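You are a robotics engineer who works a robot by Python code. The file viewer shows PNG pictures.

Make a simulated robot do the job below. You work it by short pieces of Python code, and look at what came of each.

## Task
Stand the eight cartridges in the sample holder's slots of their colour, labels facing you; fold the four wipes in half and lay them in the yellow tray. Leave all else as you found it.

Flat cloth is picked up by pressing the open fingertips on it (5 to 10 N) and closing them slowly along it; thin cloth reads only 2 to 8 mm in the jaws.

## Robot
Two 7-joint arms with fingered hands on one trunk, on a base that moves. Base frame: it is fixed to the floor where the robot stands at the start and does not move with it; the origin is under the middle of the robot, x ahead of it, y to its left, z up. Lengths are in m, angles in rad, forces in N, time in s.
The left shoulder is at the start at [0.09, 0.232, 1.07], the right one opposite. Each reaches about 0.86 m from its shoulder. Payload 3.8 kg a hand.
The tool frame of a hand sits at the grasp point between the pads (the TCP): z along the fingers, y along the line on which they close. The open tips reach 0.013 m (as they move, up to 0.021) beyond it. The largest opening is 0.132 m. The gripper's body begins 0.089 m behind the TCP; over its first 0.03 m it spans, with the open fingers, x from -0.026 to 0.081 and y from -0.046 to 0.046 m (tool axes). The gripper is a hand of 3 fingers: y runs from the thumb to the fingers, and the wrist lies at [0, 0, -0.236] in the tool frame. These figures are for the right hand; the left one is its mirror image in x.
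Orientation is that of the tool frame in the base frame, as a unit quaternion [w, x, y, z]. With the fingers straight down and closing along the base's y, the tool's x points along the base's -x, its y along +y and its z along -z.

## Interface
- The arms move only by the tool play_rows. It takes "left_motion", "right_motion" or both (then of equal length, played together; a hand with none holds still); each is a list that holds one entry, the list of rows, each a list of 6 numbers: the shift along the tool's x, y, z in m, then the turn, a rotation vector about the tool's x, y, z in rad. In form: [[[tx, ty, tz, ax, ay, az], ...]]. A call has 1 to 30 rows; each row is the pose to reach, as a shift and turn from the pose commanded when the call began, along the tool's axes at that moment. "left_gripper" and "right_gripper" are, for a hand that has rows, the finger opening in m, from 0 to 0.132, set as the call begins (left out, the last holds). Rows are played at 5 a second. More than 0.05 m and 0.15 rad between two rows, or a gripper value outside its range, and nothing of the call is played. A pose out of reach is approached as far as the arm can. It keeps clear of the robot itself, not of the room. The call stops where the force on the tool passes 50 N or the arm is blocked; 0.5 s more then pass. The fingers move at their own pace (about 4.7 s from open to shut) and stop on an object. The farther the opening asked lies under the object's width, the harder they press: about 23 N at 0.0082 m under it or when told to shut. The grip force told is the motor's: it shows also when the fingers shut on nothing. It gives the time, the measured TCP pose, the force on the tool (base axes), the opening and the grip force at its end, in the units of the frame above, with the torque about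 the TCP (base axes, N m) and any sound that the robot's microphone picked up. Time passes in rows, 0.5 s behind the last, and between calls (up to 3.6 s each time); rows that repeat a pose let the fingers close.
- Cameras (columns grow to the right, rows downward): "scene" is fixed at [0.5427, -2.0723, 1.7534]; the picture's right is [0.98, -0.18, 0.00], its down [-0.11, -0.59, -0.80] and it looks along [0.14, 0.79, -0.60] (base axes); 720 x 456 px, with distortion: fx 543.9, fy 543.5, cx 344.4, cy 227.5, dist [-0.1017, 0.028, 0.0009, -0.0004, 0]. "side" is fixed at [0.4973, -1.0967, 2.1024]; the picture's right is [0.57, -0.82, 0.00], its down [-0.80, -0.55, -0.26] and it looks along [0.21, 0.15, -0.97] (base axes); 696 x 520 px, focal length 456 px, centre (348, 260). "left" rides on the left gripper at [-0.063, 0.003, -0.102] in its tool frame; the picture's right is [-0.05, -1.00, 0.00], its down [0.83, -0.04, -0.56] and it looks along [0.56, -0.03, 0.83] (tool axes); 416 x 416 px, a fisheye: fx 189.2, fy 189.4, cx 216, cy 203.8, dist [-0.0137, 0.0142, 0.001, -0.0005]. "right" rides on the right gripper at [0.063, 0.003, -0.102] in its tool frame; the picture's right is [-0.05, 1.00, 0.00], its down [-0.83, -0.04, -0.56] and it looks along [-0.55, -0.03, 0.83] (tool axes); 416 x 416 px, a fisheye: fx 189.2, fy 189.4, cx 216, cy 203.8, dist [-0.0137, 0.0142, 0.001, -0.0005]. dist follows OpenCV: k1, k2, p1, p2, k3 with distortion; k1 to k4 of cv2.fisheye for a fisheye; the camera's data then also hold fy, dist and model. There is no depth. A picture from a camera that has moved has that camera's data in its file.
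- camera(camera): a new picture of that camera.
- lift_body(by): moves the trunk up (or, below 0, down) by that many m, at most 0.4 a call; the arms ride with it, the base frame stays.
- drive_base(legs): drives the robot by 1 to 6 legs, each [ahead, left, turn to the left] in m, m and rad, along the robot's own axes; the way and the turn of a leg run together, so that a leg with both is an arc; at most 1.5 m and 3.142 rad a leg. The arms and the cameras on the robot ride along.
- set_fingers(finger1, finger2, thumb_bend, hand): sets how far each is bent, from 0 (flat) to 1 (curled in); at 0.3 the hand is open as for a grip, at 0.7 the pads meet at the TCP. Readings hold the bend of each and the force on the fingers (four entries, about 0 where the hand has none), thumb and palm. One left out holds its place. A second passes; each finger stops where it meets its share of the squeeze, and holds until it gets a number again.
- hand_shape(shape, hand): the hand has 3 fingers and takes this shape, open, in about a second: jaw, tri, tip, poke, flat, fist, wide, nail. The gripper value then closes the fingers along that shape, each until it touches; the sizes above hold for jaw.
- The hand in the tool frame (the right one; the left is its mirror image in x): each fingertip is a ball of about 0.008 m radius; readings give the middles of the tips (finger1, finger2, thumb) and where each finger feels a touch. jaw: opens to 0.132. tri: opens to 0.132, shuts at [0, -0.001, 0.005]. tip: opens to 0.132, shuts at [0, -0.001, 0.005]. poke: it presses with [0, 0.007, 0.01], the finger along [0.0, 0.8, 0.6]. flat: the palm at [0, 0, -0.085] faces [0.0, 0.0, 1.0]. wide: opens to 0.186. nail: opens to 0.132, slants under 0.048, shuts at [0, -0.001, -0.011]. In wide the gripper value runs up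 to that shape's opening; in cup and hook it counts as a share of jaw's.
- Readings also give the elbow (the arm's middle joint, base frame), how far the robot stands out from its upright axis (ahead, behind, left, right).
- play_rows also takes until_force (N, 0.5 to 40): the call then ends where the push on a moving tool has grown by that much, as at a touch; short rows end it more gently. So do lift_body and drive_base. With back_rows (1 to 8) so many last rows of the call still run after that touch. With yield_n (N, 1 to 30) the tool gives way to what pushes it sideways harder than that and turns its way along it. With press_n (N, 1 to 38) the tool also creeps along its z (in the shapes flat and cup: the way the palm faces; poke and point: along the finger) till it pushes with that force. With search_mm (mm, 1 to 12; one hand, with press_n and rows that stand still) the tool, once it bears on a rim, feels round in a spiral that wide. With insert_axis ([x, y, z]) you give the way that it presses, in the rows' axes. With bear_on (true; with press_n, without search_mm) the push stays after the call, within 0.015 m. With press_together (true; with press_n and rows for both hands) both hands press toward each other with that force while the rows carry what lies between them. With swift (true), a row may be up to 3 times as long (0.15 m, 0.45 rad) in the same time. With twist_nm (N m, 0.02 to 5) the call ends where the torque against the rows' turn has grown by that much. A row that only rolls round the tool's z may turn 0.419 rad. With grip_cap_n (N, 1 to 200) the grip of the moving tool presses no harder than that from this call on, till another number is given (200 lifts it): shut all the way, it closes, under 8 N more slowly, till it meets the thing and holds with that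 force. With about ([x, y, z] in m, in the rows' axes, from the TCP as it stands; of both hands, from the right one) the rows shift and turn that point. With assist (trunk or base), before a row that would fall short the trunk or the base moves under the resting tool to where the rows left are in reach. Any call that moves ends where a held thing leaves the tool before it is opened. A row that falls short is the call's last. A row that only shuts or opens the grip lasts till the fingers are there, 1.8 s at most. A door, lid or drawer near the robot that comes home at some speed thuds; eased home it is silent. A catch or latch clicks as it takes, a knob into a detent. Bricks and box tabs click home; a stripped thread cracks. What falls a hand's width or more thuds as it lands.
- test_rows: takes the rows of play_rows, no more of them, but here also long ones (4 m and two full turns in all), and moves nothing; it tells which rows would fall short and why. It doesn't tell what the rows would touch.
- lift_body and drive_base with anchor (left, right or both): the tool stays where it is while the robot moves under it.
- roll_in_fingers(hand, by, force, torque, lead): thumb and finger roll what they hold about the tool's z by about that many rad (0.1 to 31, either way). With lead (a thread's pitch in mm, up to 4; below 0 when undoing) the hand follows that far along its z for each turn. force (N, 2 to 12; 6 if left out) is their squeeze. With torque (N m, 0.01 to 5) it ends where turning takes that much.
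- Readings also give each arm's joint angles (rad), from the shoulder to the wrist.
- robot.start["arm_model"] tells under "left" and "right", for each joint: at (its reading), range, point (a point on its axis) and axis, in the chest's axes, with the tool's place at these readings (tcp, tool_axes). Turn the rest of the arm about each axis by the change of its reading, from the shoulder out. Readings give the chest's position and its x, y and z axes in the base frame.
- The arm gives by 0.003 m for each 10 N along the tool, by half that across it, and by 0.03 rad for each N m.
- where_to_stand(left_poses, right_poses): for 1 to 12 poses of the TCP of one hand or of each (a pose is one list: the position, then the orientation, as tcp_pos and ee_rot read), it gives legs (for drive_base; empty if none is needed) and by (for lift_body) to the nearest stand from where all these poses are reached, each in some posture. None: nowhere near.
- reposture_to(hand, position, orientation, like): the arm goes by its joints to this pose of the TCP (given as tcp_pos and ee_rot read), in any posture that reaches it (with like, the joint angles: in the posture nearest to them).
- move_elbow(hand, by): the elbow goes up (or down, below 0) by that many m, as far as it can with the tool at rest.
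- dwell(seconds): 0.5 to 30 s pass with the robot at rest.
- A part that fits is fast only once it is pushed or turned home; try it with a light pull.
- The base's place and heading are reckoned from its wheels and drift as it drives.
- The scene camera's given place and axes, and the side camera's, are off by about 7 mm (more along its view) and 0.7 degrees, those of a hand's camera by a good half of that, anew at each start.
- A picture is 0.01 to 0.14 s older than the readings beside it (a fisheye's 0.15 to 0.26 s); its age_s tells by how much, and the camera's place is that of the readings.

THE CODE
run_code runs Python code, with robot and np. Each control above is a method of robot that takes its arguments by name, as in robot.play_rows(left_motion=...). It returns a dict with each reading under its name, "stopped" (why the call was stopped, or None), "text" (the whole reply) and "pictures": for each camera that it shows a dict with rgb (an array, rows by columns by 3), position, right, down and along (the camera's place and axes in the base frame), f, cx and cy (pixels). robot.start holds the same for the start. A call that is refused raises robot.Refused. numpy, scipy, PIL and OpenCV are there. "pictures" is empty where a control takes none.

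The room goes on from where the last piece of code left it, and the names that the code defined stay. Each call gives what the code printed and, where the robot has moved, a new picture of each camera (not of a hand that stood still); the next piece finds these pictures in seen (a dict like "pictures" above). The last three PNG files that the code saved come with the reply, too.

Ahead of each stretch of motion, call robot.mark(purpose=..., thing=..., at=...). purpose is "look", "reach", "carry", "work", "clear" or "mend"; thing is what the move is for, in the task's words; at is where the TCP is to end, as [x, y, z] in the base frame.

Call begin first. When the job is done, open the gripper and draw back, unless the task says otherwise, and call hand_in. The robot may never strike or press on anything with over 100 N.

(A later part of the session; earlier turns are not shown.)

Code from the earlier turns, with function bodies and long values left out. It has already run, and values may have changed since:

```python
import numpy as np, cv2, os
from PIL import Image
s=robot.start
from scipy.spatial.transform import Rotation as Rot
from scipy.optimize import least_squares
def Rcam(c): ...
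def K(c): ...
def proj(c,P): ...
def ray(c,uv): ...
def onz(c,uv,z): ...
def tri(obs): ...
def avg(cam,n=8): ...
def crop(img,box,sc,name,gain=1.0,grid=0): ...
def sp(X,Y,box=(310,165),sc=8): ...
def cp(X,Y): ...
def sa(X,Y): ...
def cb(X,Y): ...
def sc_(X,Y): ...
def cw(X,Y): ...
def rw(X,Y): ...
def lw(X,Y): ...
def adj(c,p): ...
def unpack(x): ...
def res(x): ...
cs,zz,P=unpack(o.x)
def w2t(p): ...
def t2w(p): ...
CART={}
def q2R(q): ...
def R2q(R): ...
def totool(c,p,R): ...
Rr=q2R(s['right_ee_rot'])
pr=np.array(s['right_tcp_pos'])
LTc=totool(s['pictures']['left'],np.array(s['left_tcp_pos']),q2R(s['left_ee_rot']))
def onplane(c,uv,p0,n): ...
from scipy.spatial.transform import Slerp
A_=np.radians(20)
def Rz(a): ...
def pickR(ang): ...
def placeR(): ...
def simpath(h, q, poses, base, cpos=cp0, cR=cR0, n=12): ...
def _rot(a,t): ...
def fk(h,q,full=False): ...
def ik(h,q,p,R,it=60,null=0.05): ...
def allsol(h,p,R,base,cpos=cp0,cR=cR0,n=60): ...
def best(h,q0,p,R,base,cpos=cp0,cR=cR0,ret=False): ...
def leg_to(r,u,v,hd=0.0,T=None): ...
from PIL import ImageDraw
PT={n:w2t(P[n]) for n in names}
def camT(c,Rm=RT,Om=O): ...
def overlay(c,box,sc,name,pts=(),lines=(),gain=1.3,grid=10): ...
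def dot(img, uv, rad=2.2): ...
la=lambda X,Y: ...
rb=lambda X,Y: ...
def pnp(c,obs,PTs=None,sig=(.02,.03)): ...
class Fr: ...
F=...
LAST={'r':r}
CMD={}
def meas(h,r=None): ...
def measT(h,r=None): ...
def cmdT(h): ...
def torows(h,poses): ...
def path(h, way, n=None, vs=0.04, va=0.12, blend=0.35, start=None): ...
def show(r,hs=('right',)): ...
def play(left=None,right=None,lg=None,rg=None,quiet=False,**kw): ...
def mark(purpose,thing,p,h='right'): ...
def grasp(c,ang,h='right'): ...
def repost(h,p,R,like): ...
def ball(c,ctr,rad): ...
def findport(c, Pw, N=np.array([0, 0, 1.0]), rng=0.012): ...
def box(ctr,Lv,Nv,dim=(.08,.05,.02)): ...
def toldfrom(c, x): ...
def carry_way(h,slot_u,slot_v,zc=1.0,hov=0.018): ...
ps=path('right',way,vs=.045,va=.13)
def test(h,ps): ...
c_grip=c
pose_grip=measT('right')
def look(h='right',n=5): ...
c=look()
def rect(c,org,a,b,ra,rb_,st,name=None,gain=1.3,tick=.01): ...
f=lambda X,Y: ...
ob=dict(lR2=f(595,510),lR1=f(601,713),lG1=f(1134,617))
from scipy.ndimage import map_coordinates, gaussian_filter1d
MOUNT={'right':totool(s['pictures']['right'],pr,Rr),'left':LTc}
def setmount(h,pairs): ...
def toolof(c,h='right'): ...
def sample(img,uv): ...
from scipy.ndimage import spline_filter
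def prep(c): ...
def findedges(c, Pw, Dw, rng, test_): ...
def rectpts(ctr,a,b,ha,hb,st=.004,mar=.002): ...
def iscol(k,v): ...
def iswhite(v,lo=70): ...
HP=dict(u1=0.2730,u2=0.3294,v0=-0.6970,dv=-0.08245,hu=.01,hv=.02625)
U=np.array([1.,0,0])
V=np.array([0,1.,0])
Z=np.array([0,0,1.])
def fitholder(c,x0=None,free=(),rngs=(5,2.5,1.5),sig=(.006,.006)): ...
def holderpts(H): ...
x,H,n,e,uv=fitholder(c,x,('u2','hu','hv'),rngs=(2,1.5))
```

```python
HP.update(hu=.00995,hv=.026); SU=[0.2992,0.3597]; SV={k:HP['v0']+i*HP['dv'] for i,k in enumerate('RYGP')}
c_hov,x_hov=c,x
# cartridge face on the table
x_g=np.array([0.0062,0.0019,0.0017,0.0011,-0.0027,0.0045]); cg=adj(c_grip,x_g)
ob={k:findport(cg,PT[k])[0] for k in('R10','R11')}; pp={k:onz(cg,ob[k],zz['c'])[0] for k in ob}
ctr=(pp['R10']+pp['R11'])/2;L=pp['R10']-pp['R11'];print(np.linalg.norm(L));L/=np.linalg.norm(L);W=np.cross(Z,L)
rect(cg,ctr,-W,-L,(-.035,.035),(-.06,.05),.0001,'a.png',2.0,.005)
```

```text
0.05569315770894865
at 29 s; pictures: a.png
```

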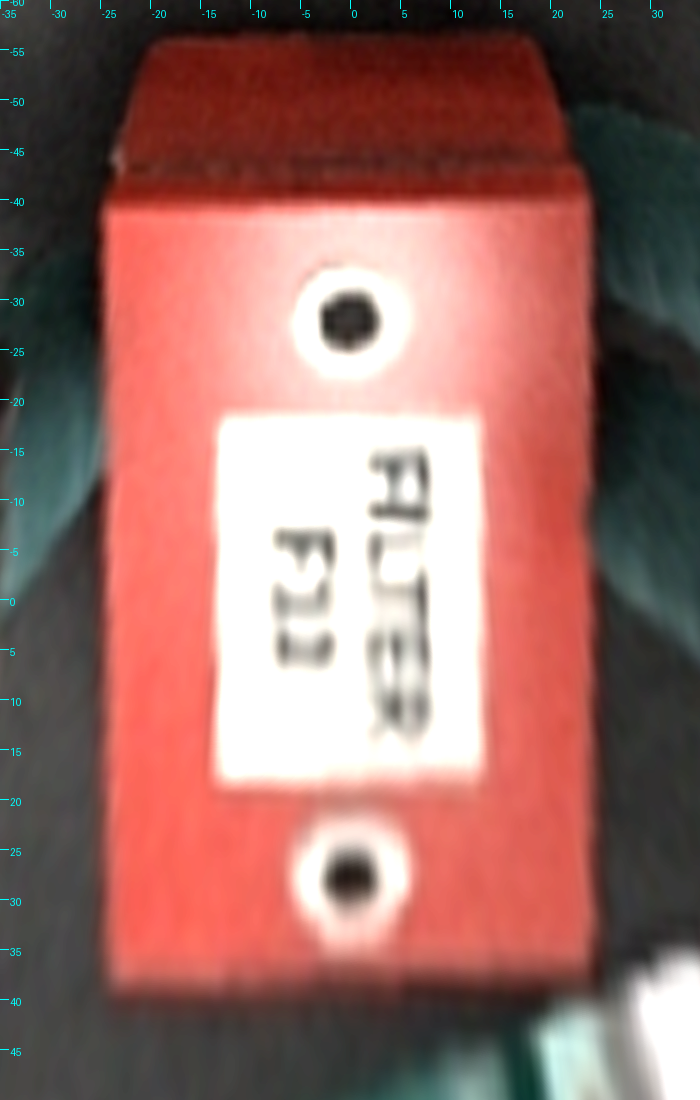

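```python
CD=dict(hl=.0396,hw=.0245,ll=.0185,lw=.0132,pp=.02815,th=.0203)
def cartpts(D=CD):
    p1,d1=rectpts(np.zeros(3),U,V,D['ll'],D['lw'],.003); p2,d2=rectpts(np.zeros(3),U,V,D['hl'],D['hw'],.004,.004)
    k2=np.array([not(abs(q[0]-D['hl'])<1e-6) for q in p2]); p2,d2=p2[k2],d2[k2]
    p3=np.array([[D['hl'],t,-D['th']] for t in np.linspace(-.016,.016,8)]);d3=np.array([[V,Z]]*8)
    p4=np.array([[D['hl'],t,0] for t in np.linspace(-.018,.018,8)]);d4=np.array([[V,-U]]*8)
    return np.r_[p1,p2,p3,p4],np.r_[d1,d2,d3,d4],['l']*len(p1)+['o']*len(p2)+['b']*8+['t']*8
def iscol2(k,v):
    r_,g_,b_=v
    return dict(R=r_>1.35*g_ and r_>1.35*b_,Y=r_>1.4*b_ and g_>1.25*b_ and r_>g_,G=g_>1.2*r_ and g_>1.17*b_,P=b_>1.2*g_ and r_>1.05*g_)[k]
def fitcart(c,col,p0,R0,sig=(.004,.03),rngs=(6,2.5,1.5),useb=True):
    # p0,R0: face centre and axes (L,W,N) first guess, in c's frame
    Pp,D,Kc=cartpts(); y=np.zeros(6)
    pose=lambda y:(p0+y[:3],Rot.from_rotvec(y[3:]).as_matrix()@R0)
    def ok(i,a,b):
        if Kc[i]=='l': return iswhite(a,45) and iscol2(col,b)
        if Kc[i]=='t': return iscol2(col,a) and iscol2(col,b)
        return iscol2(col,a) and not iscol2(col,b)
    for rng in rngs:
        p,R=pose(y); E=findedges(c,Pp@R.T+p,D@R.T,rng,ok)
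        E=[e for e in E if (Kc[e[0]]!='t' or rng<2) and (useb or Kc[e[0]]!='b')]
        I=[e[0] for e in E];uv=np.array([e[1] for e in E]);n=np.array([e[2] for e in E])
        wt=np.array([dict(l=.3,o=.4,b=1.0,t=.6)[Kc[i]] for i in I])
        pq=np.array([[CD['pp'],0,0],[-CD['pp'],0,0]])
        po=[findport(c,q,R[:,2],.004 if rng<5 else .007) for q in pq@R.T+p]; pw=np.array([1/.2 if s_>.6 else 0 for _,s_ in po]); po=np.array([q for q,_ in po])
        def f(y):
            p,R=pose(y)
            return np.r_[((proj(c,Pp[I]@R.T+p)-uv)*n).sum(1)/wt,((proj(c,pq@R.T+p)-po)*pw[:,None]).ravel(),y[:3]/sig[0],y[3:]/sig[1]]
        o=least_squares(f,y,loss='soft_l1',x_scale=.001); y=o.x
    rs=o.fun[:len(I)]*wt; kk=np.array([Kc[i] for i in I])
    info={k:(int((kk==k).sum()),round(float(rs[kk==k].mean()),2),round(float(rs[kk==k].std()),2)) for k in 'lobt' if (kk==k).any()}
    return (*pose(y),info)
def inhand0(h='right'):
    L=np.array([np.cos(A_),0,-np.sin(A_)]);N=np.array([-np.sin(A_),0,-np.cos(A_)]); R=np.c_[L,np.cross(N,L),N]; p=np.array([-0.0200,0.0008,0.0066])
    if h=='left': M=np.diag([-1,-1,1.]); return np.array([-p[0],0,p[2]]),M@R
    return p,R
for cc_,tp in((c_grip,pose_grip),(c_hov,toolof(c_hov))):
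    ct=totool(cc_,*tp); ph,Rh,info=fitcart(ct,'R',*inhand0()); print(ph,Rot.from_matrix(Rh@inhand0()[1].T).as_rotvec(),info)
RC=np.c_[Z,np.cross(-U,Z),-U]     # cartridge axes (L,W,N) when standing
def align(c,x,ph,Rh,su,sv,h='right',gap=0.0):
    # told tool pose that puts the cartridge's foot at the slot's mouth (+gap), upright
    tp,TR=toolof(c,h); m2t=toldfrom(c,x); Re=Rot.from_rotvec(x[3:]).as_matrix()
    Rw=Re.T@RC; foot=np.array([-CD['hl'],0,-CD['th']/2])
    now=tp+TR@(ph+Rh@foot); tgt=m2t([su,sv,zz['h']+gap])
    Rn=Rw@Rh.T; pn=tgt-Rn@(ph+Rh@foot)
    print('foot off the mouth',(now-m2t([su,sv,zz['h']])).round(4),'turn',Rot.from_matrix(Rn@TR.T).as_rotvec().round(3))
    return pn,Rn
pn,Rn=align(c_hov,x_hov,ph,Rh,SU[1],SV['R']); print(pn,cmdT('right')[0])
cm=adj(c_hov,x_hov); tp,TR=toolof(c_hov)
overlay(c_hov,(140,140,300,330),6,'a.png',[],box(tp+TR@(ph-Rh[:,2]*.01),TR@Rh[:,0],TR@Rh[:,2],(.0792,.049,.0203)),gain=1.5)
```

```text
[-0.0212  0.0012  0.0076] [0.0181 0.0061 0.0297] {'l': (40, 0.09, 0.21), 'o': (37, -0.17, 0.23), 't': (8, 0.31, 0.14)}
[-0.0207  0.0017  0.0072] [0.0209 0.0059 0.0324] {'l': (40, 0.1, 0.2), 'o': (45, -0.13, 0.42), 'b': (8, 0.8, 0.3), 't': (8, -0.01, 0.19)}
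foot off the mouth [-0.0062  0.0044  0.0226] turn [-0.049  0.004 -0.016]
[ 0.3563 -0.7011  0.9354] [ 0.347 -0.699  0.957]
at 29 s; pictures: a.png
```

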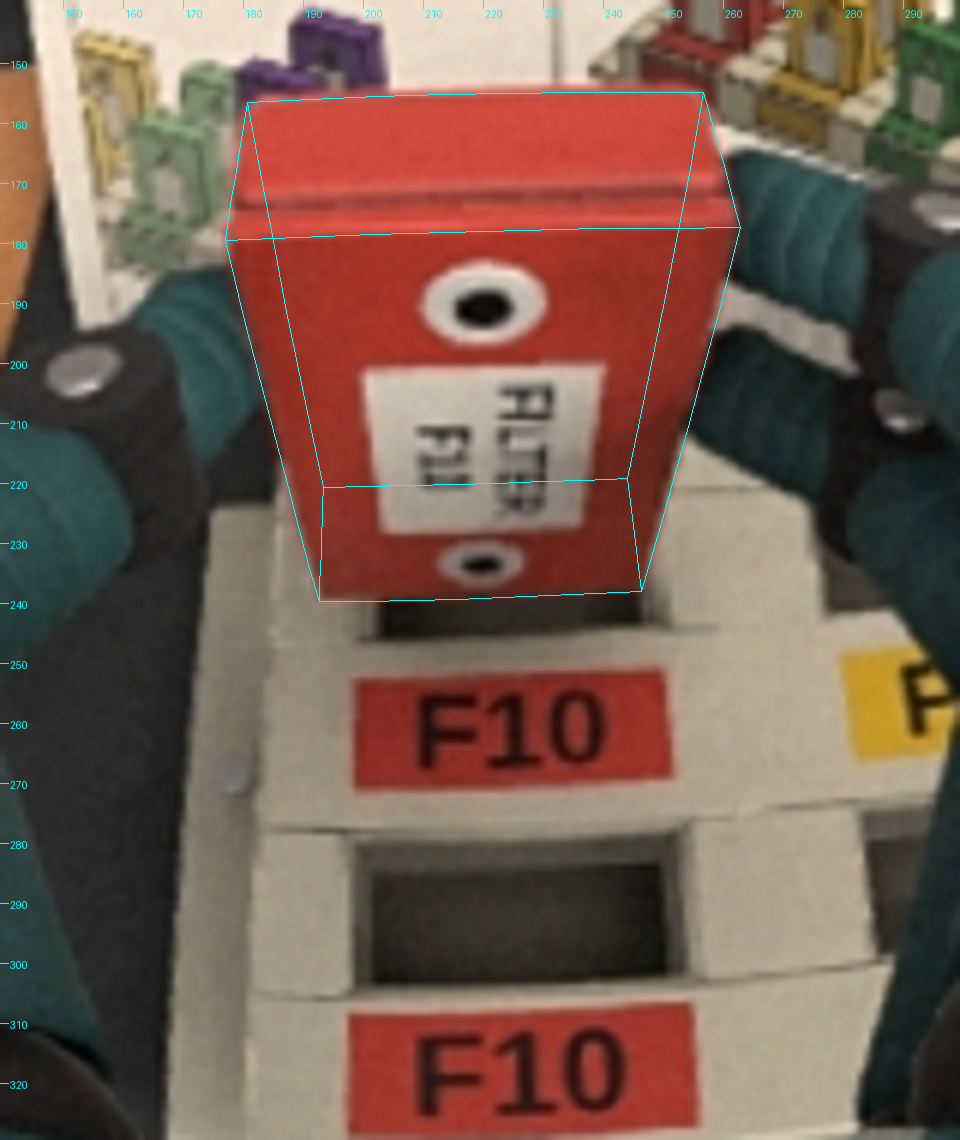

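```python
CD['th']=.0208
def setcmd(h,c):
    tp,TR=toolof(c,h); CMD[h]=(F[h].w(tp),F[h].R@TR)
def insert(h,c,pn,Rn,depths=(0,.004,.009,.014,.019,.023,.0255,.027,.0285,.030,.0315),uf=5):
    setcmd(h,c); p0,R0=cmdT(h); sl=Slerp([0,1],Rot.from_matrix([R0,Rn])); rows=[]
    n=4; top=pn+[0,0,.004]
    for i in range(1,n+1):
        t=i/n; tl=min(1,t*1.34); tl=tl*tl*(3-2*tl)
        q=p0+(top-p0)*[tl,tl,t]; rows.append((q,sl(tl).as_matrix()))
    rows+=[(pn-[0,0,d],Rn) for d in depths]
    r=play(**{h:rows},until_force=uf)
    print('depth',round(pn[2]-measT(h)[0][2],4)); return r
pn,Rn=align(c_hov,x_hov,ph,Rh,SU[1],SV['R'])
mark('carry','red cartridge',pn-[0,0,.028])
r=insert('right',c_hov,pn,Rn)
c=look(); crop(c['rgb'],(60,120,400,340),3.6,'b.png',1.5,10)
x,H,n,e,uv=fitholder(c,x_hov); ph2,Rh2,info=fitcart(totool(c,*toolof(c)),'R',ph,Rh); print(x,n,e,ph2-ph,info); _=align(c,x,ph2,Rh2,SU[1],SV['R'])
```

```text
foot off the mouth [-0.006   0.0044  0.0226] turn [-0.049  0.004 -0.016]
t 31.9 stopped stopped in row 13 (right hand): the force on the tool changed by as much as was asked; the commanded pose now lies on the row's line, as far along as the tool got
right tcp [ 0.3556 -0.7021  0.9121] err [0. 0. 0.] [0. 0. 0.] F [ 1.5  2.8 -1.3] M [-0.17 -0.31 -0.52] gap 0.0458 grip 22.9
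   q [2.426, 0.127, -1.958, 1.253, -2.339, 1.286, 0.433] elbow [ 0.07 -0.95  1.13] ff [10.6, 11.2, 0.0, 0.1, 21.5, 0.1] tips [[0.012, 0.0323, 0.0053], [-0.0115, 0.0309, 0.0052], [0.0003, -0.0298, 0.0037]]
   ["right joints allow a turn about the tool's z of: [2.967, -3.665]", "stopped in row 13 (right hand): the force on the tool changed by as much as was asked; the commanded pose now lies on the row's line, as far along as the tool got"]
depth 0.0233
[-0.0042  0.0055  0.0002  0.0075  0.0004  0.0097] 96 0.13785456939992644 [ 0.      0.0001 -0.0003] {'l': (30, 0.05, 0.22), 'o': (22, 0.14, 0.75), 'b': (8, 0.1, 0.21), 't': (8, -0.11, 0.34)}
foot off the mouth [ 0.0009 -0.0007 -0.0275] turn [ 0.002 -0.009  0.009]
at 32 s; pictures: scene, right, side, b.png
```

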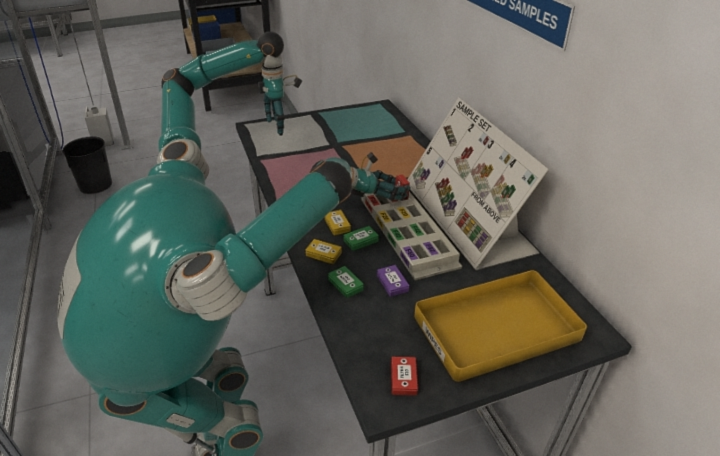

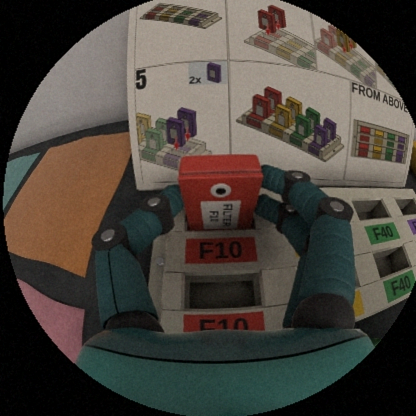

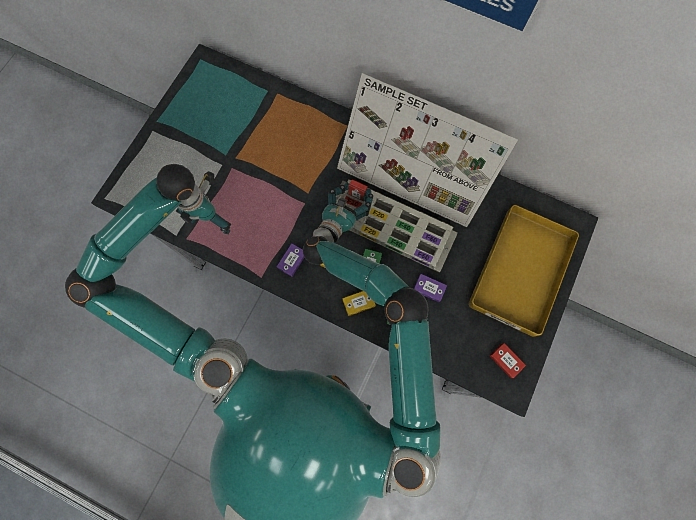

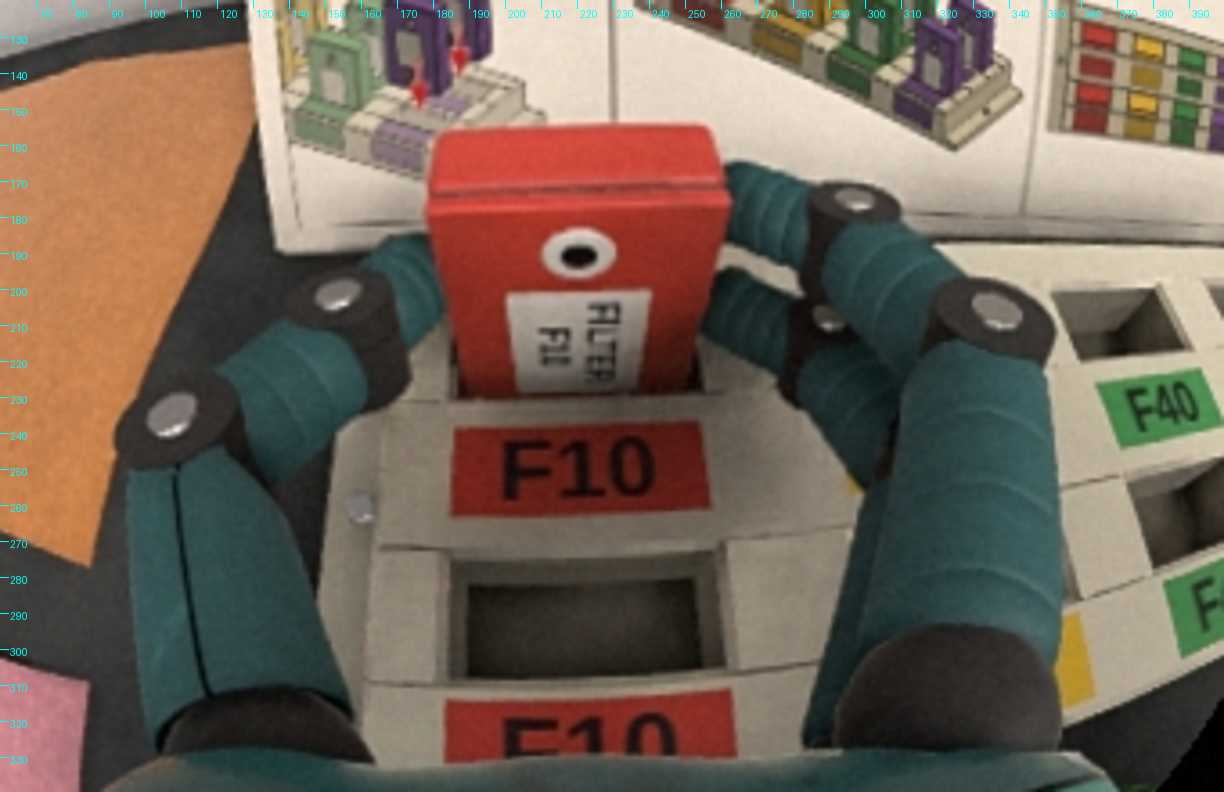

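```python
OPEN=0.065
def release_to(h,key,ang,thing,off=(-.004,-.002,0),zc=1.0,back=.06):
    p,R=cmdT(h); g,Rg=grasp(CART[key][0]+off,ang,h); pre=g-back*Rg[:,2]
    a=p+[-.035,0,.045]; sl=Slerp([0,1],Rot.from_matrix([R,Rg]))
    e2=pre-.04*Rg[:,2]; mid=(a+e2)/2; mid[2]=zc
    ps=[(p,R)]*3+path(h,[(a,R),(mid,sl(.55).as_matrix()),(e2,Rg),(pre,Rg)],vs=.04,va=.13)
    return ps
ps=release_to('right','Y1',-90,'yellow cartridge'); print(len(ps)); t=test('right',ps)
if 'every row' in t['text']:
    mark('reach','yellow cartridge',ps[-1][0])
    r=play(right=ps,rg=OPEN)
```

```text
24
every row is in reach
right fingertips at the last pose, as now bent (base frame): [[0.707, -0.939, 0.912], [0.704, -0.916, 0.92], [0.766, -0.919, 0.918]]
t 38.0 stopped None
right tcp [ 0.1483 -0.7738  0.921 ] err [-0.0002  0.0014  0.0002] [ 0.     0.    -0.004] F [-0.5  0.4 -1.4] M [ 0.02 -0.08 -0.01] gap 0.0645 grip 0.1
   q [2.135, 0.726, -1.227, 1.752, -1.388, 1.312, 1.518] elbow [ 0.1  -1.15  1.11] ff [0.1, 0.1, 0.1, 0.1, 0.0, 0.0] tips [[0.011, 0.0403, 0.0051], [-0.0111, 0.0397, 0.0048], [0.0004, -0.0401, 0.0035]]
   ["right joints allow a turn about the tool's z of: [2.269, -4.538]"]
at 38 s; pictures: scene, right, side
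```

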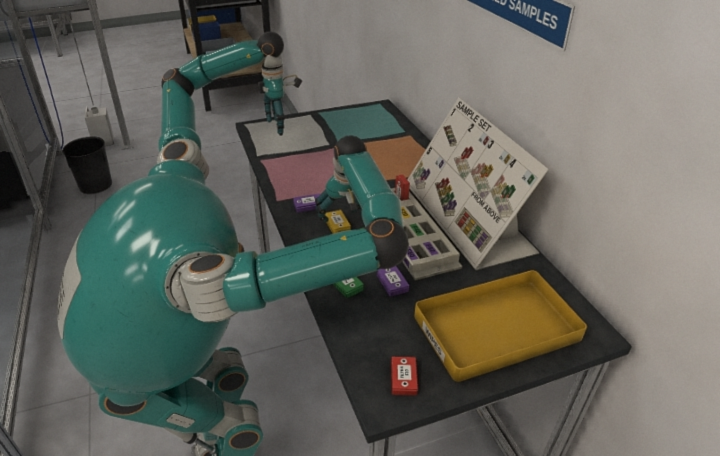

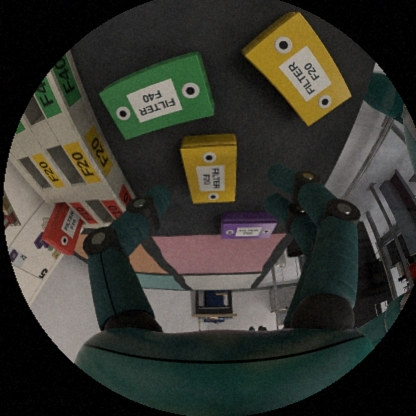

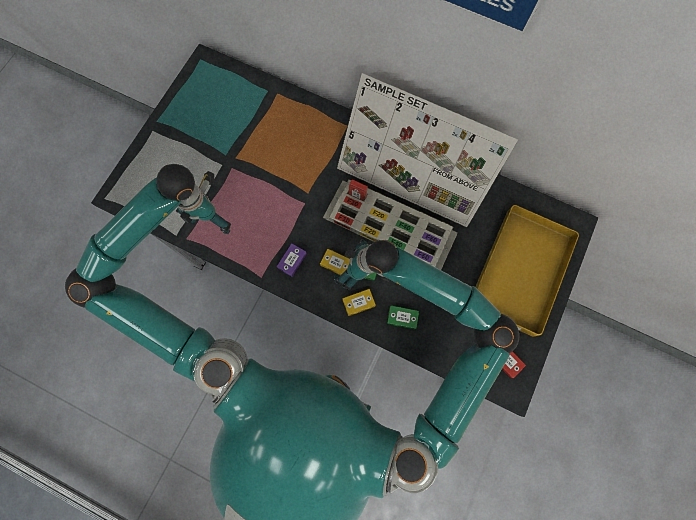

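```python
LEFT=['Y1','G1','P2','R2','Y2','G2','P1']
def locate(h,key,ang):
    c=look(h); ob={}
    for k in LEFT:
        for i in '01':
            q=PT[k+i]; uv0=proj(c,q)[0]; d=q-c['position']
            if np.hypot(*(uv0-[216,204]))>190 or np.linalg.norm(d)>.3 or -d[2]/np.linalg.norm(d)<.42: continue
            uv,sc=findport(c,q,rng=.016)
            if sc>.7: ob[k+i]=uv
    x,e=pnp(c,ob,sig=(.005,.006)); print('ports',list(ob),x,'res',np.abs(e).max().round(2))
    m2t=toldfrom(c,x); a0,a1=m2t(PT[key+'0']),m2t(PT[key+'1']); ctr=(a0+a1)/2; L=(a0-a1)/np.linalg.norm(a0-a1)
    if L@[np.cos(np.radians(ang)),np.sin(np.radians(ang)),0]<0: L=-L
    p,R,info=fitcart(c,key[0],ctr,np.c_[L,np.cross(Z,L),Z],sig=(.002,.01),rngs=(3,1.5),useb=False)
    print('ctr',ctr,'edge fit',p,'ang',np.degrees(np.arctan2(L[1],L[0])).round(1),np.degrees(np.arctan2(R[1,0],R[0,0])).round(1),info)
    overlay(c,(100,70,340,260),4,'a.png',[m2t(PT[k]) for k in ob],box(ctr-Z*.0104,L,Z,(.0792,.049,.0208)),gain=1.7)
    a=np.arctan2(L[1],L[0]); W=np.cross(Z,L); sg=1 if h=='right' else -1
    Rg=pickR(a); g=ctr+.0194*L-.0005*Z+sg*.001*W*(1 if h=='right' else 0)
    if h=='left': Rg=Rg@np.diag([-1,-1,1.])
    return c,g,Rg
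c,g,Rg=locate('right','Y1',-90); print(g,toolof(c)[0])
```

```text
ports ['Y10', 'Y11', 'G10', 'G11', 'Y20', 'Y21', 'P10'] [-0.0008 -0.0017  0.0032  0.002   0.0004  0.0077] res 0.71
ctr [ 0.1544 -0.7306  0.8639] edge fit [ 0.1544 -0.7322  0.8652] ang -90.4 -90.2 {'l': (40, -0.05, 0.18), 'o': (13, 0.04, 0.5), 't': (8, 0.36, 0.21)}
[ 0.1553 -0.75    0.8634] [ 0.148  -0.7734  0.9211]
at 38 s; pictures: a.png
```

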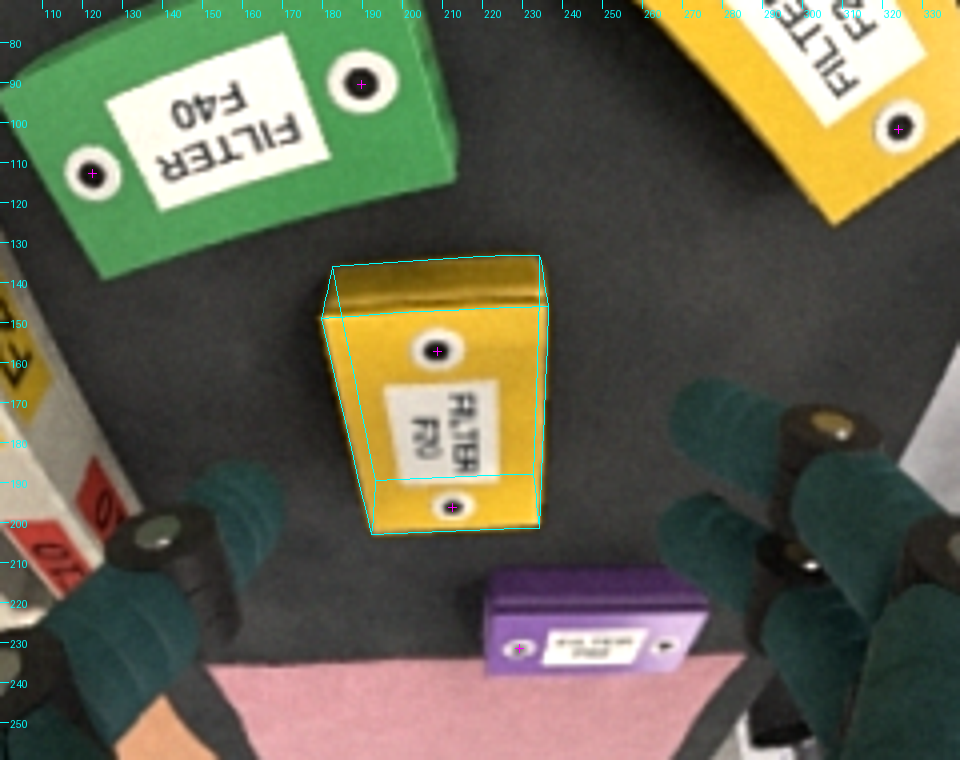

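```python
def pick(h,c,g,Rg,thing):
    setcmd(h,c); mark('reach',thing,g,h)
    p0,R0=cmdT(h); z_=Rg[:,2]
    r=play(**{h:path(h,[(g-.03*z_,Rg),(g+[0,0,.008],Rg)],vs=.02)},quiet=True)
    if r['stopped']: show(r,(h,)); return False
    r=play(**{h:[(g+[0,0,d],Rg) for d in(.006,.004,.0025,.001,-.0005,-.002,-.0035)]},until_force=2.2,quiet=True)
    p,R=measT(h); print('touch' if r['stopped'] else 'no touch',(p-g).round(4),r[h+'_finger forces'])
    if p[2]-g[2]>.0075: show(r,(h,)); return False
    p_,R_=cmdT(h)
    r=play(**{h:[(p_+[0,0,.0005],R_)]*4},**{'lg' if h=='left' else 'rg':0.036})
    ff=r[h+'_finger forces']; return abs(r[h+'_finger_gap']-.046)<.003 and min(ff[0],ff[1])>4
INH={'right':(ph,Rh)}
def carry(h,col,row,thing,off=(.002,-.0035,0),zc=1.0):
    ph,Rh=INH[h]; Rp=RC@Rh.T; foot=np.array([-CD['hl'],0,-CD['th']/2])
    end=np.array([SU[row],SV[col],zz['h']+.018])+off-Rp@(ph+Rh@foot)
    p,R=cmdT(h); sl=Slerp([0,1],Rot.from_matrix([R,Rp]))
    a=p+[0,0,.06]; e2=end+[-.008,0,.035]; mid=(a+e2)/2; mid[2]=zc
    ps=path(h,[(a,R),(mid,sl(.55).as_matrix()),(e2,Rp),(end,Rp)],vs=.04,va=.125)
    t=test(h,ps)
    if 'every row' not in t['text']: return False
    mark('carry',thing,end,h); r=play(**{h:ps}); return not r['stopped']
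XH={'right':x_hov}
def hover(h,col,row):
    c=look(h); x,H,n,e,uv=fitholder(c,XH[h],rngs=(8,4,2,1.5))
    tp,TR=toolof(c,h); ph,Rh,info=fitcart(totool(c,tp,TR),col,*INH[h])
    print('holder',x,n,round(e,2),'\ncart',ph,Rot.from_matrix(Rh@inhand0(h)[1].T).as_rotvec().round(3),info)
    pn,Rn=align(c,x,ph,Rh,SU[row],SV[col],h); m2t=toldfrom(c,x)
    ln=box(tp+TR@(ph-Rh[:,2]*.0104),TR@Rh[:,0],TR@Rh[:,2],(.0792,.049,.0208))
    for k in SV:
        for u in SU: ln.append([m2t([u+i*.0135,SV[k]+j*.0275,zz['h']]) for i,j in((1,1),(1,-1),(-1,-1),(-1,1),(1,1))])
    overlay(c,(20,130,416,340),3,'a.png',[],ln,gain=1.5)
    return c,x,ph,Rh,pn,Rn
if pick('right',c,g,Rg,'yellow cartridge'):
    LEFT.remove('Y1')
    if carry('right','Y',1,'yellow cartridge'): HV=hover('right','Y',1)
```

```text
touch [ 0.0006 -0.0008  0.0012] [1.7, 0.0, 0.0, 0.1, 0.0, 0.1]
t 42.7 stopped None
right tcp [ 0.1558 -0.7508  0.8648] err [-0.     -0.0001 -0.0003] [ 0. -0.  0.] F [-0.3 -0.2 -1.5] M [ 0.09 -0.07 -0.03] gap 0.0447 grip 23.3
   q [2.066, 0.637, -1.29, 1.693, -1.487, 1.239, 1.513] elbow [ 0.11 -1.13  1.08] ff [11.2, 11.3, 0.0, 0.1, 22.4, 0.0] tips [[0.0117, 0.0309, 0.0051], [-0.0118, 0.0309, 0.0056], [0.0008, -0.0302, 0.0035]]
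   ["right joints allow a turn about the tool's z of: [1.396, -4.363]"]
every row is in reach
right fingertips at the last pose, as now bent (base frame): [[0.952, -0.928, 0.968], [0.944, -0.93, 0.946], [0.938, -0.869, 0.955]]
t 47.4 stopped None
right tcp [ 0.3515 -0.7811  0.9575] err [-0.0002 -0.0006 -0.001 ] [ 0.001 -0.001 -0.002] F [ 2.   3.2 -2.7] M [-0.18 -0.23 -0.53] gap 0.0447 grip 23.2
   q [2.471, 0.435, -1.895, 1.616, -2.417, 1.354, 0.445] elbow [ 0.08 -1.04  1.18] ff [11.1, 11.2, 0.0, 0.0, 22.2, 0.0] tips [[0.0117, 0.0309, 0.0051], [-0.0118, 0.0309, 0.0056], [0.0008, -0.0302, 0.0035]]
   ["right joints allow a turn about the tool's z of: [2.967, -3.84]"]
holder [-0.0038  0.0043  0.0034  0.0107 -0.002   0.0104] 151 0.14 
cart [-0.0186  0.0022  0.0071] [0.015 0.006 0.   ] {'l': (40, 0.0, 0.25), 'o': (41, 0.03, 0.56), 'b': (3, 0.88, 0.36), 't': (8, 0.01, 0.17)}
foot off the mouth [-0.0006  0.0018  0.0232] turn [ 0.02   0.003 -0.015]
at 47 s; pictures: scene, right, side, a.png
```

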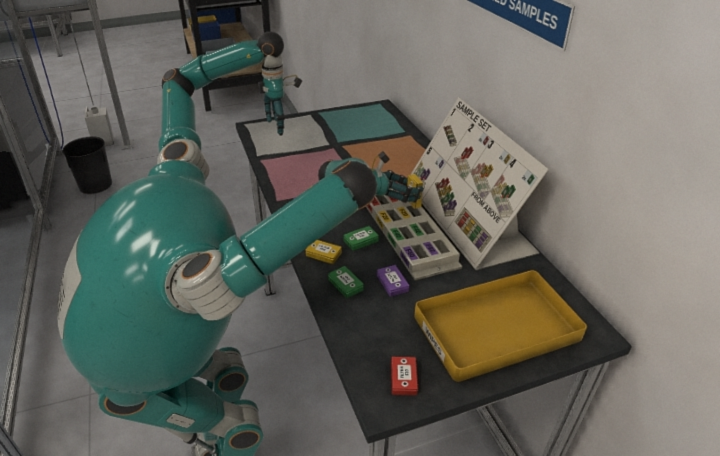

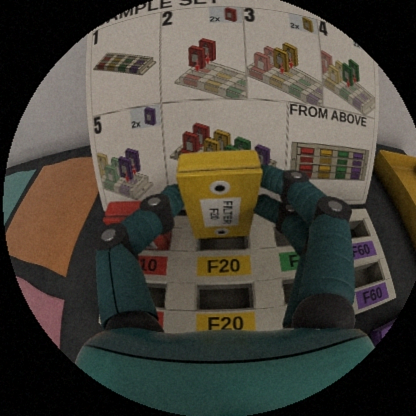

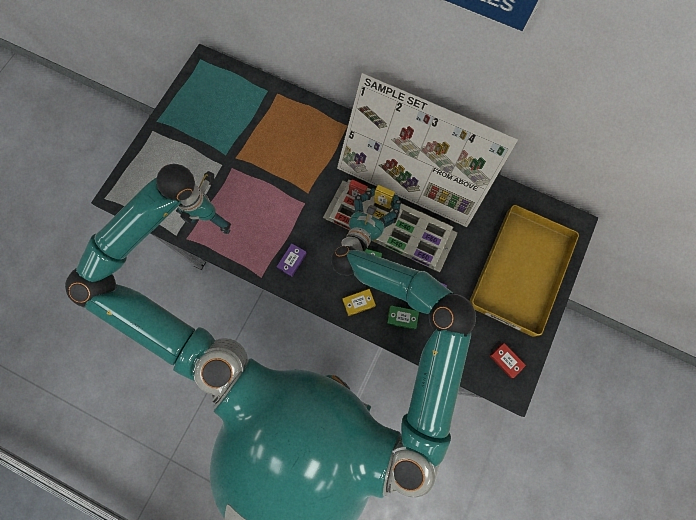

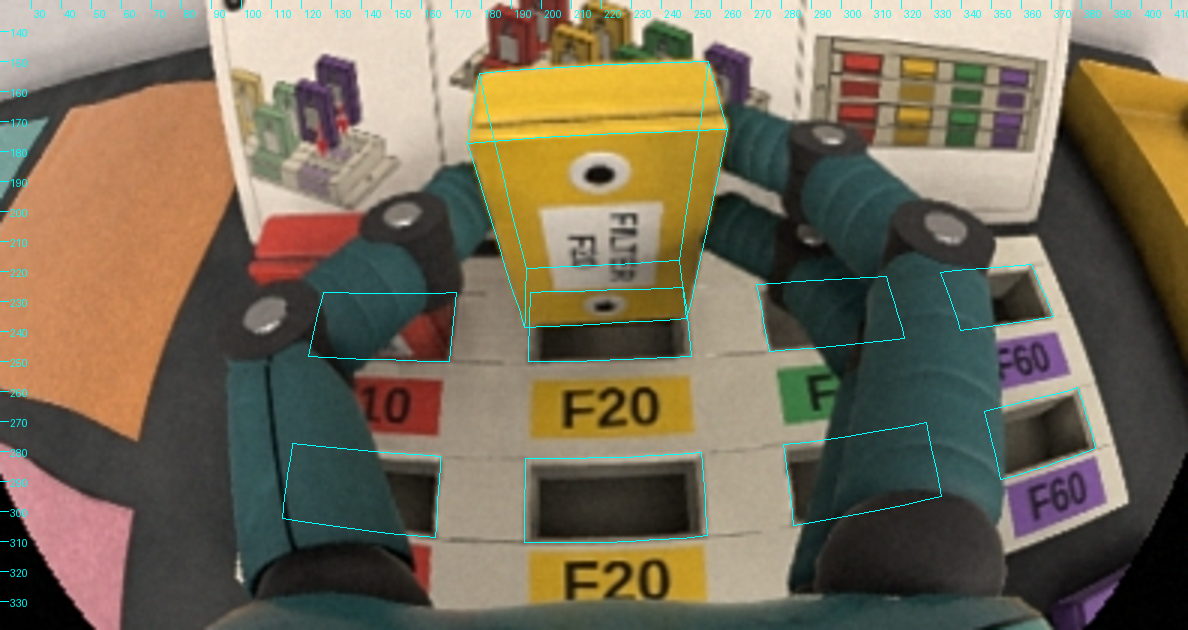

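```python
def seat(h,col,row,thing,HV):
    c,x,ph,Rh,pn,Rn=HV; XH[h]=x
    mark('carry',thing,pn-[0,0,.026],h)
    r=insert(h,c,pn,Rn,depths=(0,.005,.010,.015,.019,.022,.024,.0255,.027,.0285,.030,.0315))
    c=look(h); x,H,n,e,uv=fitholder(c,x); tp,TR=toolof(c,h); ph2,Rh2,info=fitcart(totool(c,tp,TR),col,ph,Rh)
    now=tp+TR@(ph2+Rh2@np.array([-CD['hl'],0,-CD['th']/2])); d=now-toldfrom(c,x)([SU[row],SV[col],zz['h']])
    print('seated?',d.round(4),'slip',(ph2-ph).round(4),n,round(e,2)); crop(c['rgb'],(60,120,400,340),2.5,'b.png',1.5)
    return d[2]<-.025 and r['stopped'] is not None
def nextone(h,key,ang,thing,**kw):
    ps=release_to(h,key,ang,thing,**kw); t=test(h,ps)
    if 'every row' not in t['text']: return None
    mark('reach',thing,ps[-1][0],h); r=play(**{h:ps},**{'lg' if h=='left' else 'rg':OPEN})
    if r['stopped']: return None
    o=locate(h,key,ang); print('g',o[1],'tool',toolof(o[0],h)[0]); return o
if seat('right','Y',1,'yellow cartridge',HV): LC=nextone('right','G1',9.4,'green cartridge',off=(0,0,0))
```

```text
t 51.0 stopped stopped in row 16 (right hand): the force on the tool changed by as much as was asked; the commanded pose now lies on the row's line, as far along as the tool got
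right tcp [ 0.3521 -0.7837  0.9092] err [0. 0. 0.] [0. 0. 0.] F [ 1.9  3.4 -1.8] M [-0.2  -0.3  -0.59] gap 0.0449 grip 22.7
   q [2.384, 0.393, -1.925, 1.592, -2.491, 1.372, 0.527] elbow [ 0.09 -1.03  1.15] ff [11.2, 12.7, 0.1, 0.0, 23.7, 0.1] tips [[0.0117, 0.0309, 0.0051], [-0.0117, 0.0301, 0.0055], [0.0008, -0.0302, 0.0035]]
   ["right joints allow a turn about the tool's z of: [2.793, -4.014]", "stopped in row 16 (right hand): the force on the tool changed by as much as was asked; the commanded pose now lies on the row's line, as far along as the tool got"]
depth 0.0258
seated? [-0.0013  0.0005 -0.0272] slip [ 0.0002 -0.0003 -0.0007] 96 0.12
every row is in reach
right fingertips at the last pose, as now bent (base frame): [[0.842, -0.976, 0.912], [0.821, -0.982, 0.92], [0.813, -0.922, 0.917]]
t 56.3 stopped None
right tcp [ 0.23   -0.8132  0.921 ] err [ 0.0001 -0.0005  0.0002] [-0.002 -0.003  0.005] F [-0.1 -0.3  0.9] M [ 0.06 -0.07 -0.02] gap 0.064 grip 0.0
   q [2.29, 0.295, -1.457, 0.646, -1.11, 1.897, -0.848] elbow [ 0.09 -1.    1.12] ff [0.1, 0.0, 0.0, 0.1, 0.1, 0.1] tips [[0.0121, 0.04, 0.0047], [-0.012, 0.0407, 0.0045], [0.0004, -0.0411, 0.0049]]
   ["right joints allow a turn about the tool's z of: [4.014, -2.094]"]
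ports ['G10', 'G11', 'P20', 'P21', 'Y21', 'P10'] [0.0018 0.0053 0.0032 0.0032 0.0048 0.0066] res 0.44
ctr [ 0.1879 -0.8242  0.8636] edge fit [ 0.1869 -0.8245  0.8624] ang 9.0 9.3 {'l': (40, 0.01, 0.19), 'o': (40, -0.05, 0.16), 't': (8, 0.15, 0.13)}
g [ 0.2069 -0.8202  0.8631] tool [ 0.23   -0.8124  0.9209]
at 56 s; pictures: scene, right, side, b.png, a.png
```

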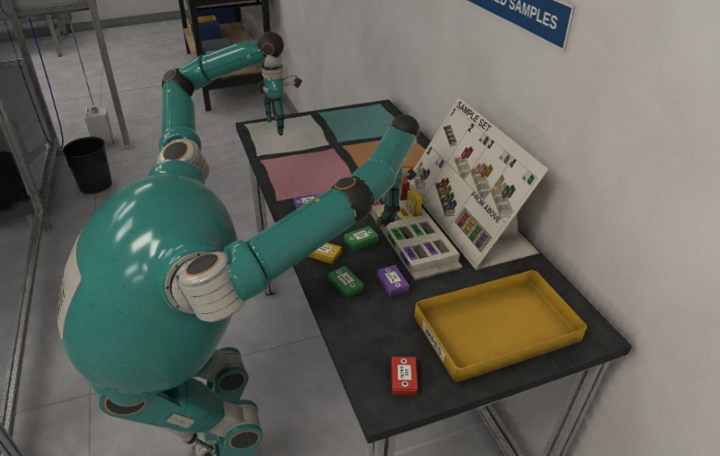

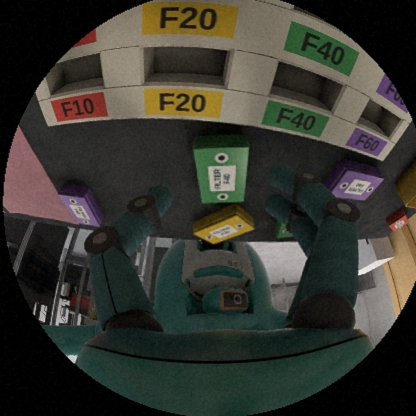

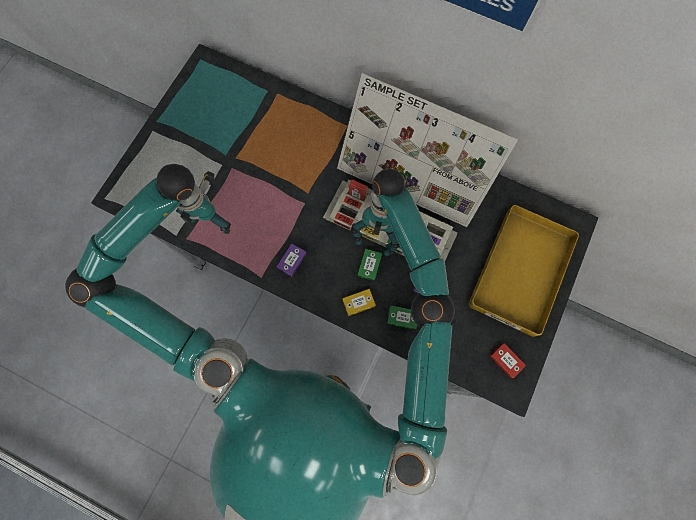

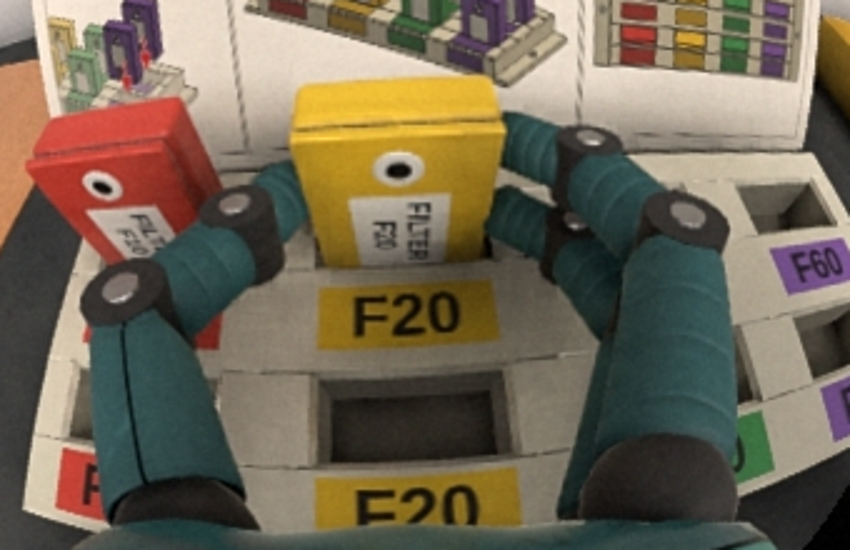

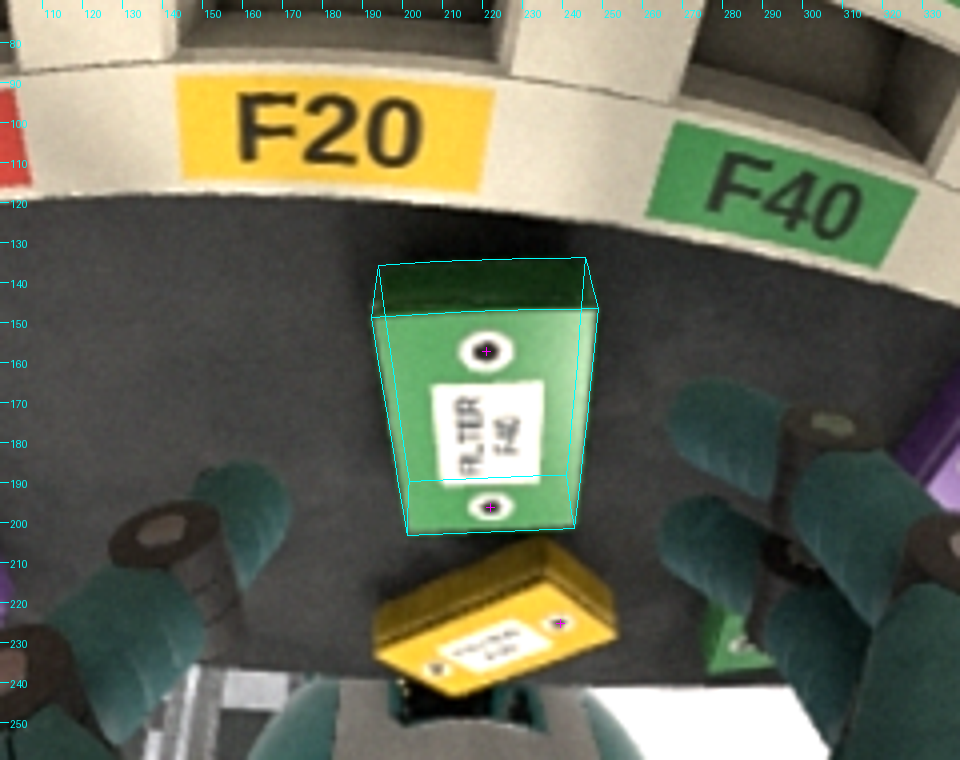

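```python
L0_=inhand0(); INH['right']=(np.array([-.0196,.002,.0071]),Rot.from_rotvec([.017,.006,.012]).as_matrix()@L0_[1])
if pick('right',*LC,'green cartridge'):
    LEFT.remove('G1')
    if carry('right','G',1,'green cartridge',off=(.003,-.005,-.003)): HV=hover('right','G',1)
```

```text
touch [-0.0002 -0.0009  0.0015] [0.5, 0.0, 0.1, 0.0, 0.0, 0.0]
t 61.0 stopped None
right tcp [ 0.2067 -0.8212  0.8645] err [-0.     -0.0001 -0.0006] [ 0.     0.002 -0.   ] F [-0.1 -0.3  0.9] M [ 0.06 -0.09 -0.02] gap 0.0453 grip 23.1
   q [2.187, 0.41, -1.461, 0.953, -1.121, 1.752, -0.693] elbow [ 0.11 -1.05  1.09] ff [10.2, 11.1, 0.1, 0.1, 21.1, 0.0] tips [[0.0115, 0.031, 0.0051], [-0.0127, 0.032, 0.0051], [-0.0004, -0.03, 0.0032]]
   ["right joints allow a turn about the tool's z of: [4.014, -2.269]"]
every row is in reach
right fingertips at the last pose, as now bent (base frame): [[0.966, -1.01, 0.964], [0.958, -1.011, 0.942], [0.951, -0.95, 0.952]]
t 64.8 stopped None
right tcp [ 0.3533 -0.8631  0.9537] err [ 0.0008  0.0014 -0.0007] [-0.006  0.     0.003] F [ 1.9  2.9 -2.5] M [-0.16 -0.21 -0.49] gap 0.0451 grip 23.2
   q [2.353, 0.707, -1.81, 1.855, -2.585, 1.405, 0.396] elbow [ 0.09 -1.13  1.16] ff [9.8, 11.1, 0.0, 0.1, 20.9, 0.1] tips [[0.0115, 0.031, 0.0051], [-0.0127, 0.032, 0.0051], [-0.0004, -0.03, 0.0032]]
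   ["right joints allow a turn about the tool's z of: [2.967, -4.014]"]
holder [-0.0036  0.004   0.007   0.0138  0.0041  0.0069] 154 0.15 
cart [-0.0187  0.0022  0.0071] [ 0.01   0.003 -0.002] {'l': (40, 0.09, 0.23), 'o': (44, -0.09, 0.51), 'b': (8, 0.42, 0.45), 't': (8, 0.02, 0.2)}
foot off the mouth [-0.      0.0029  0.0223] turn [ 0.007 -0.006 -0.009]
at 65 s; pictures: scene, right, side, a.png
```

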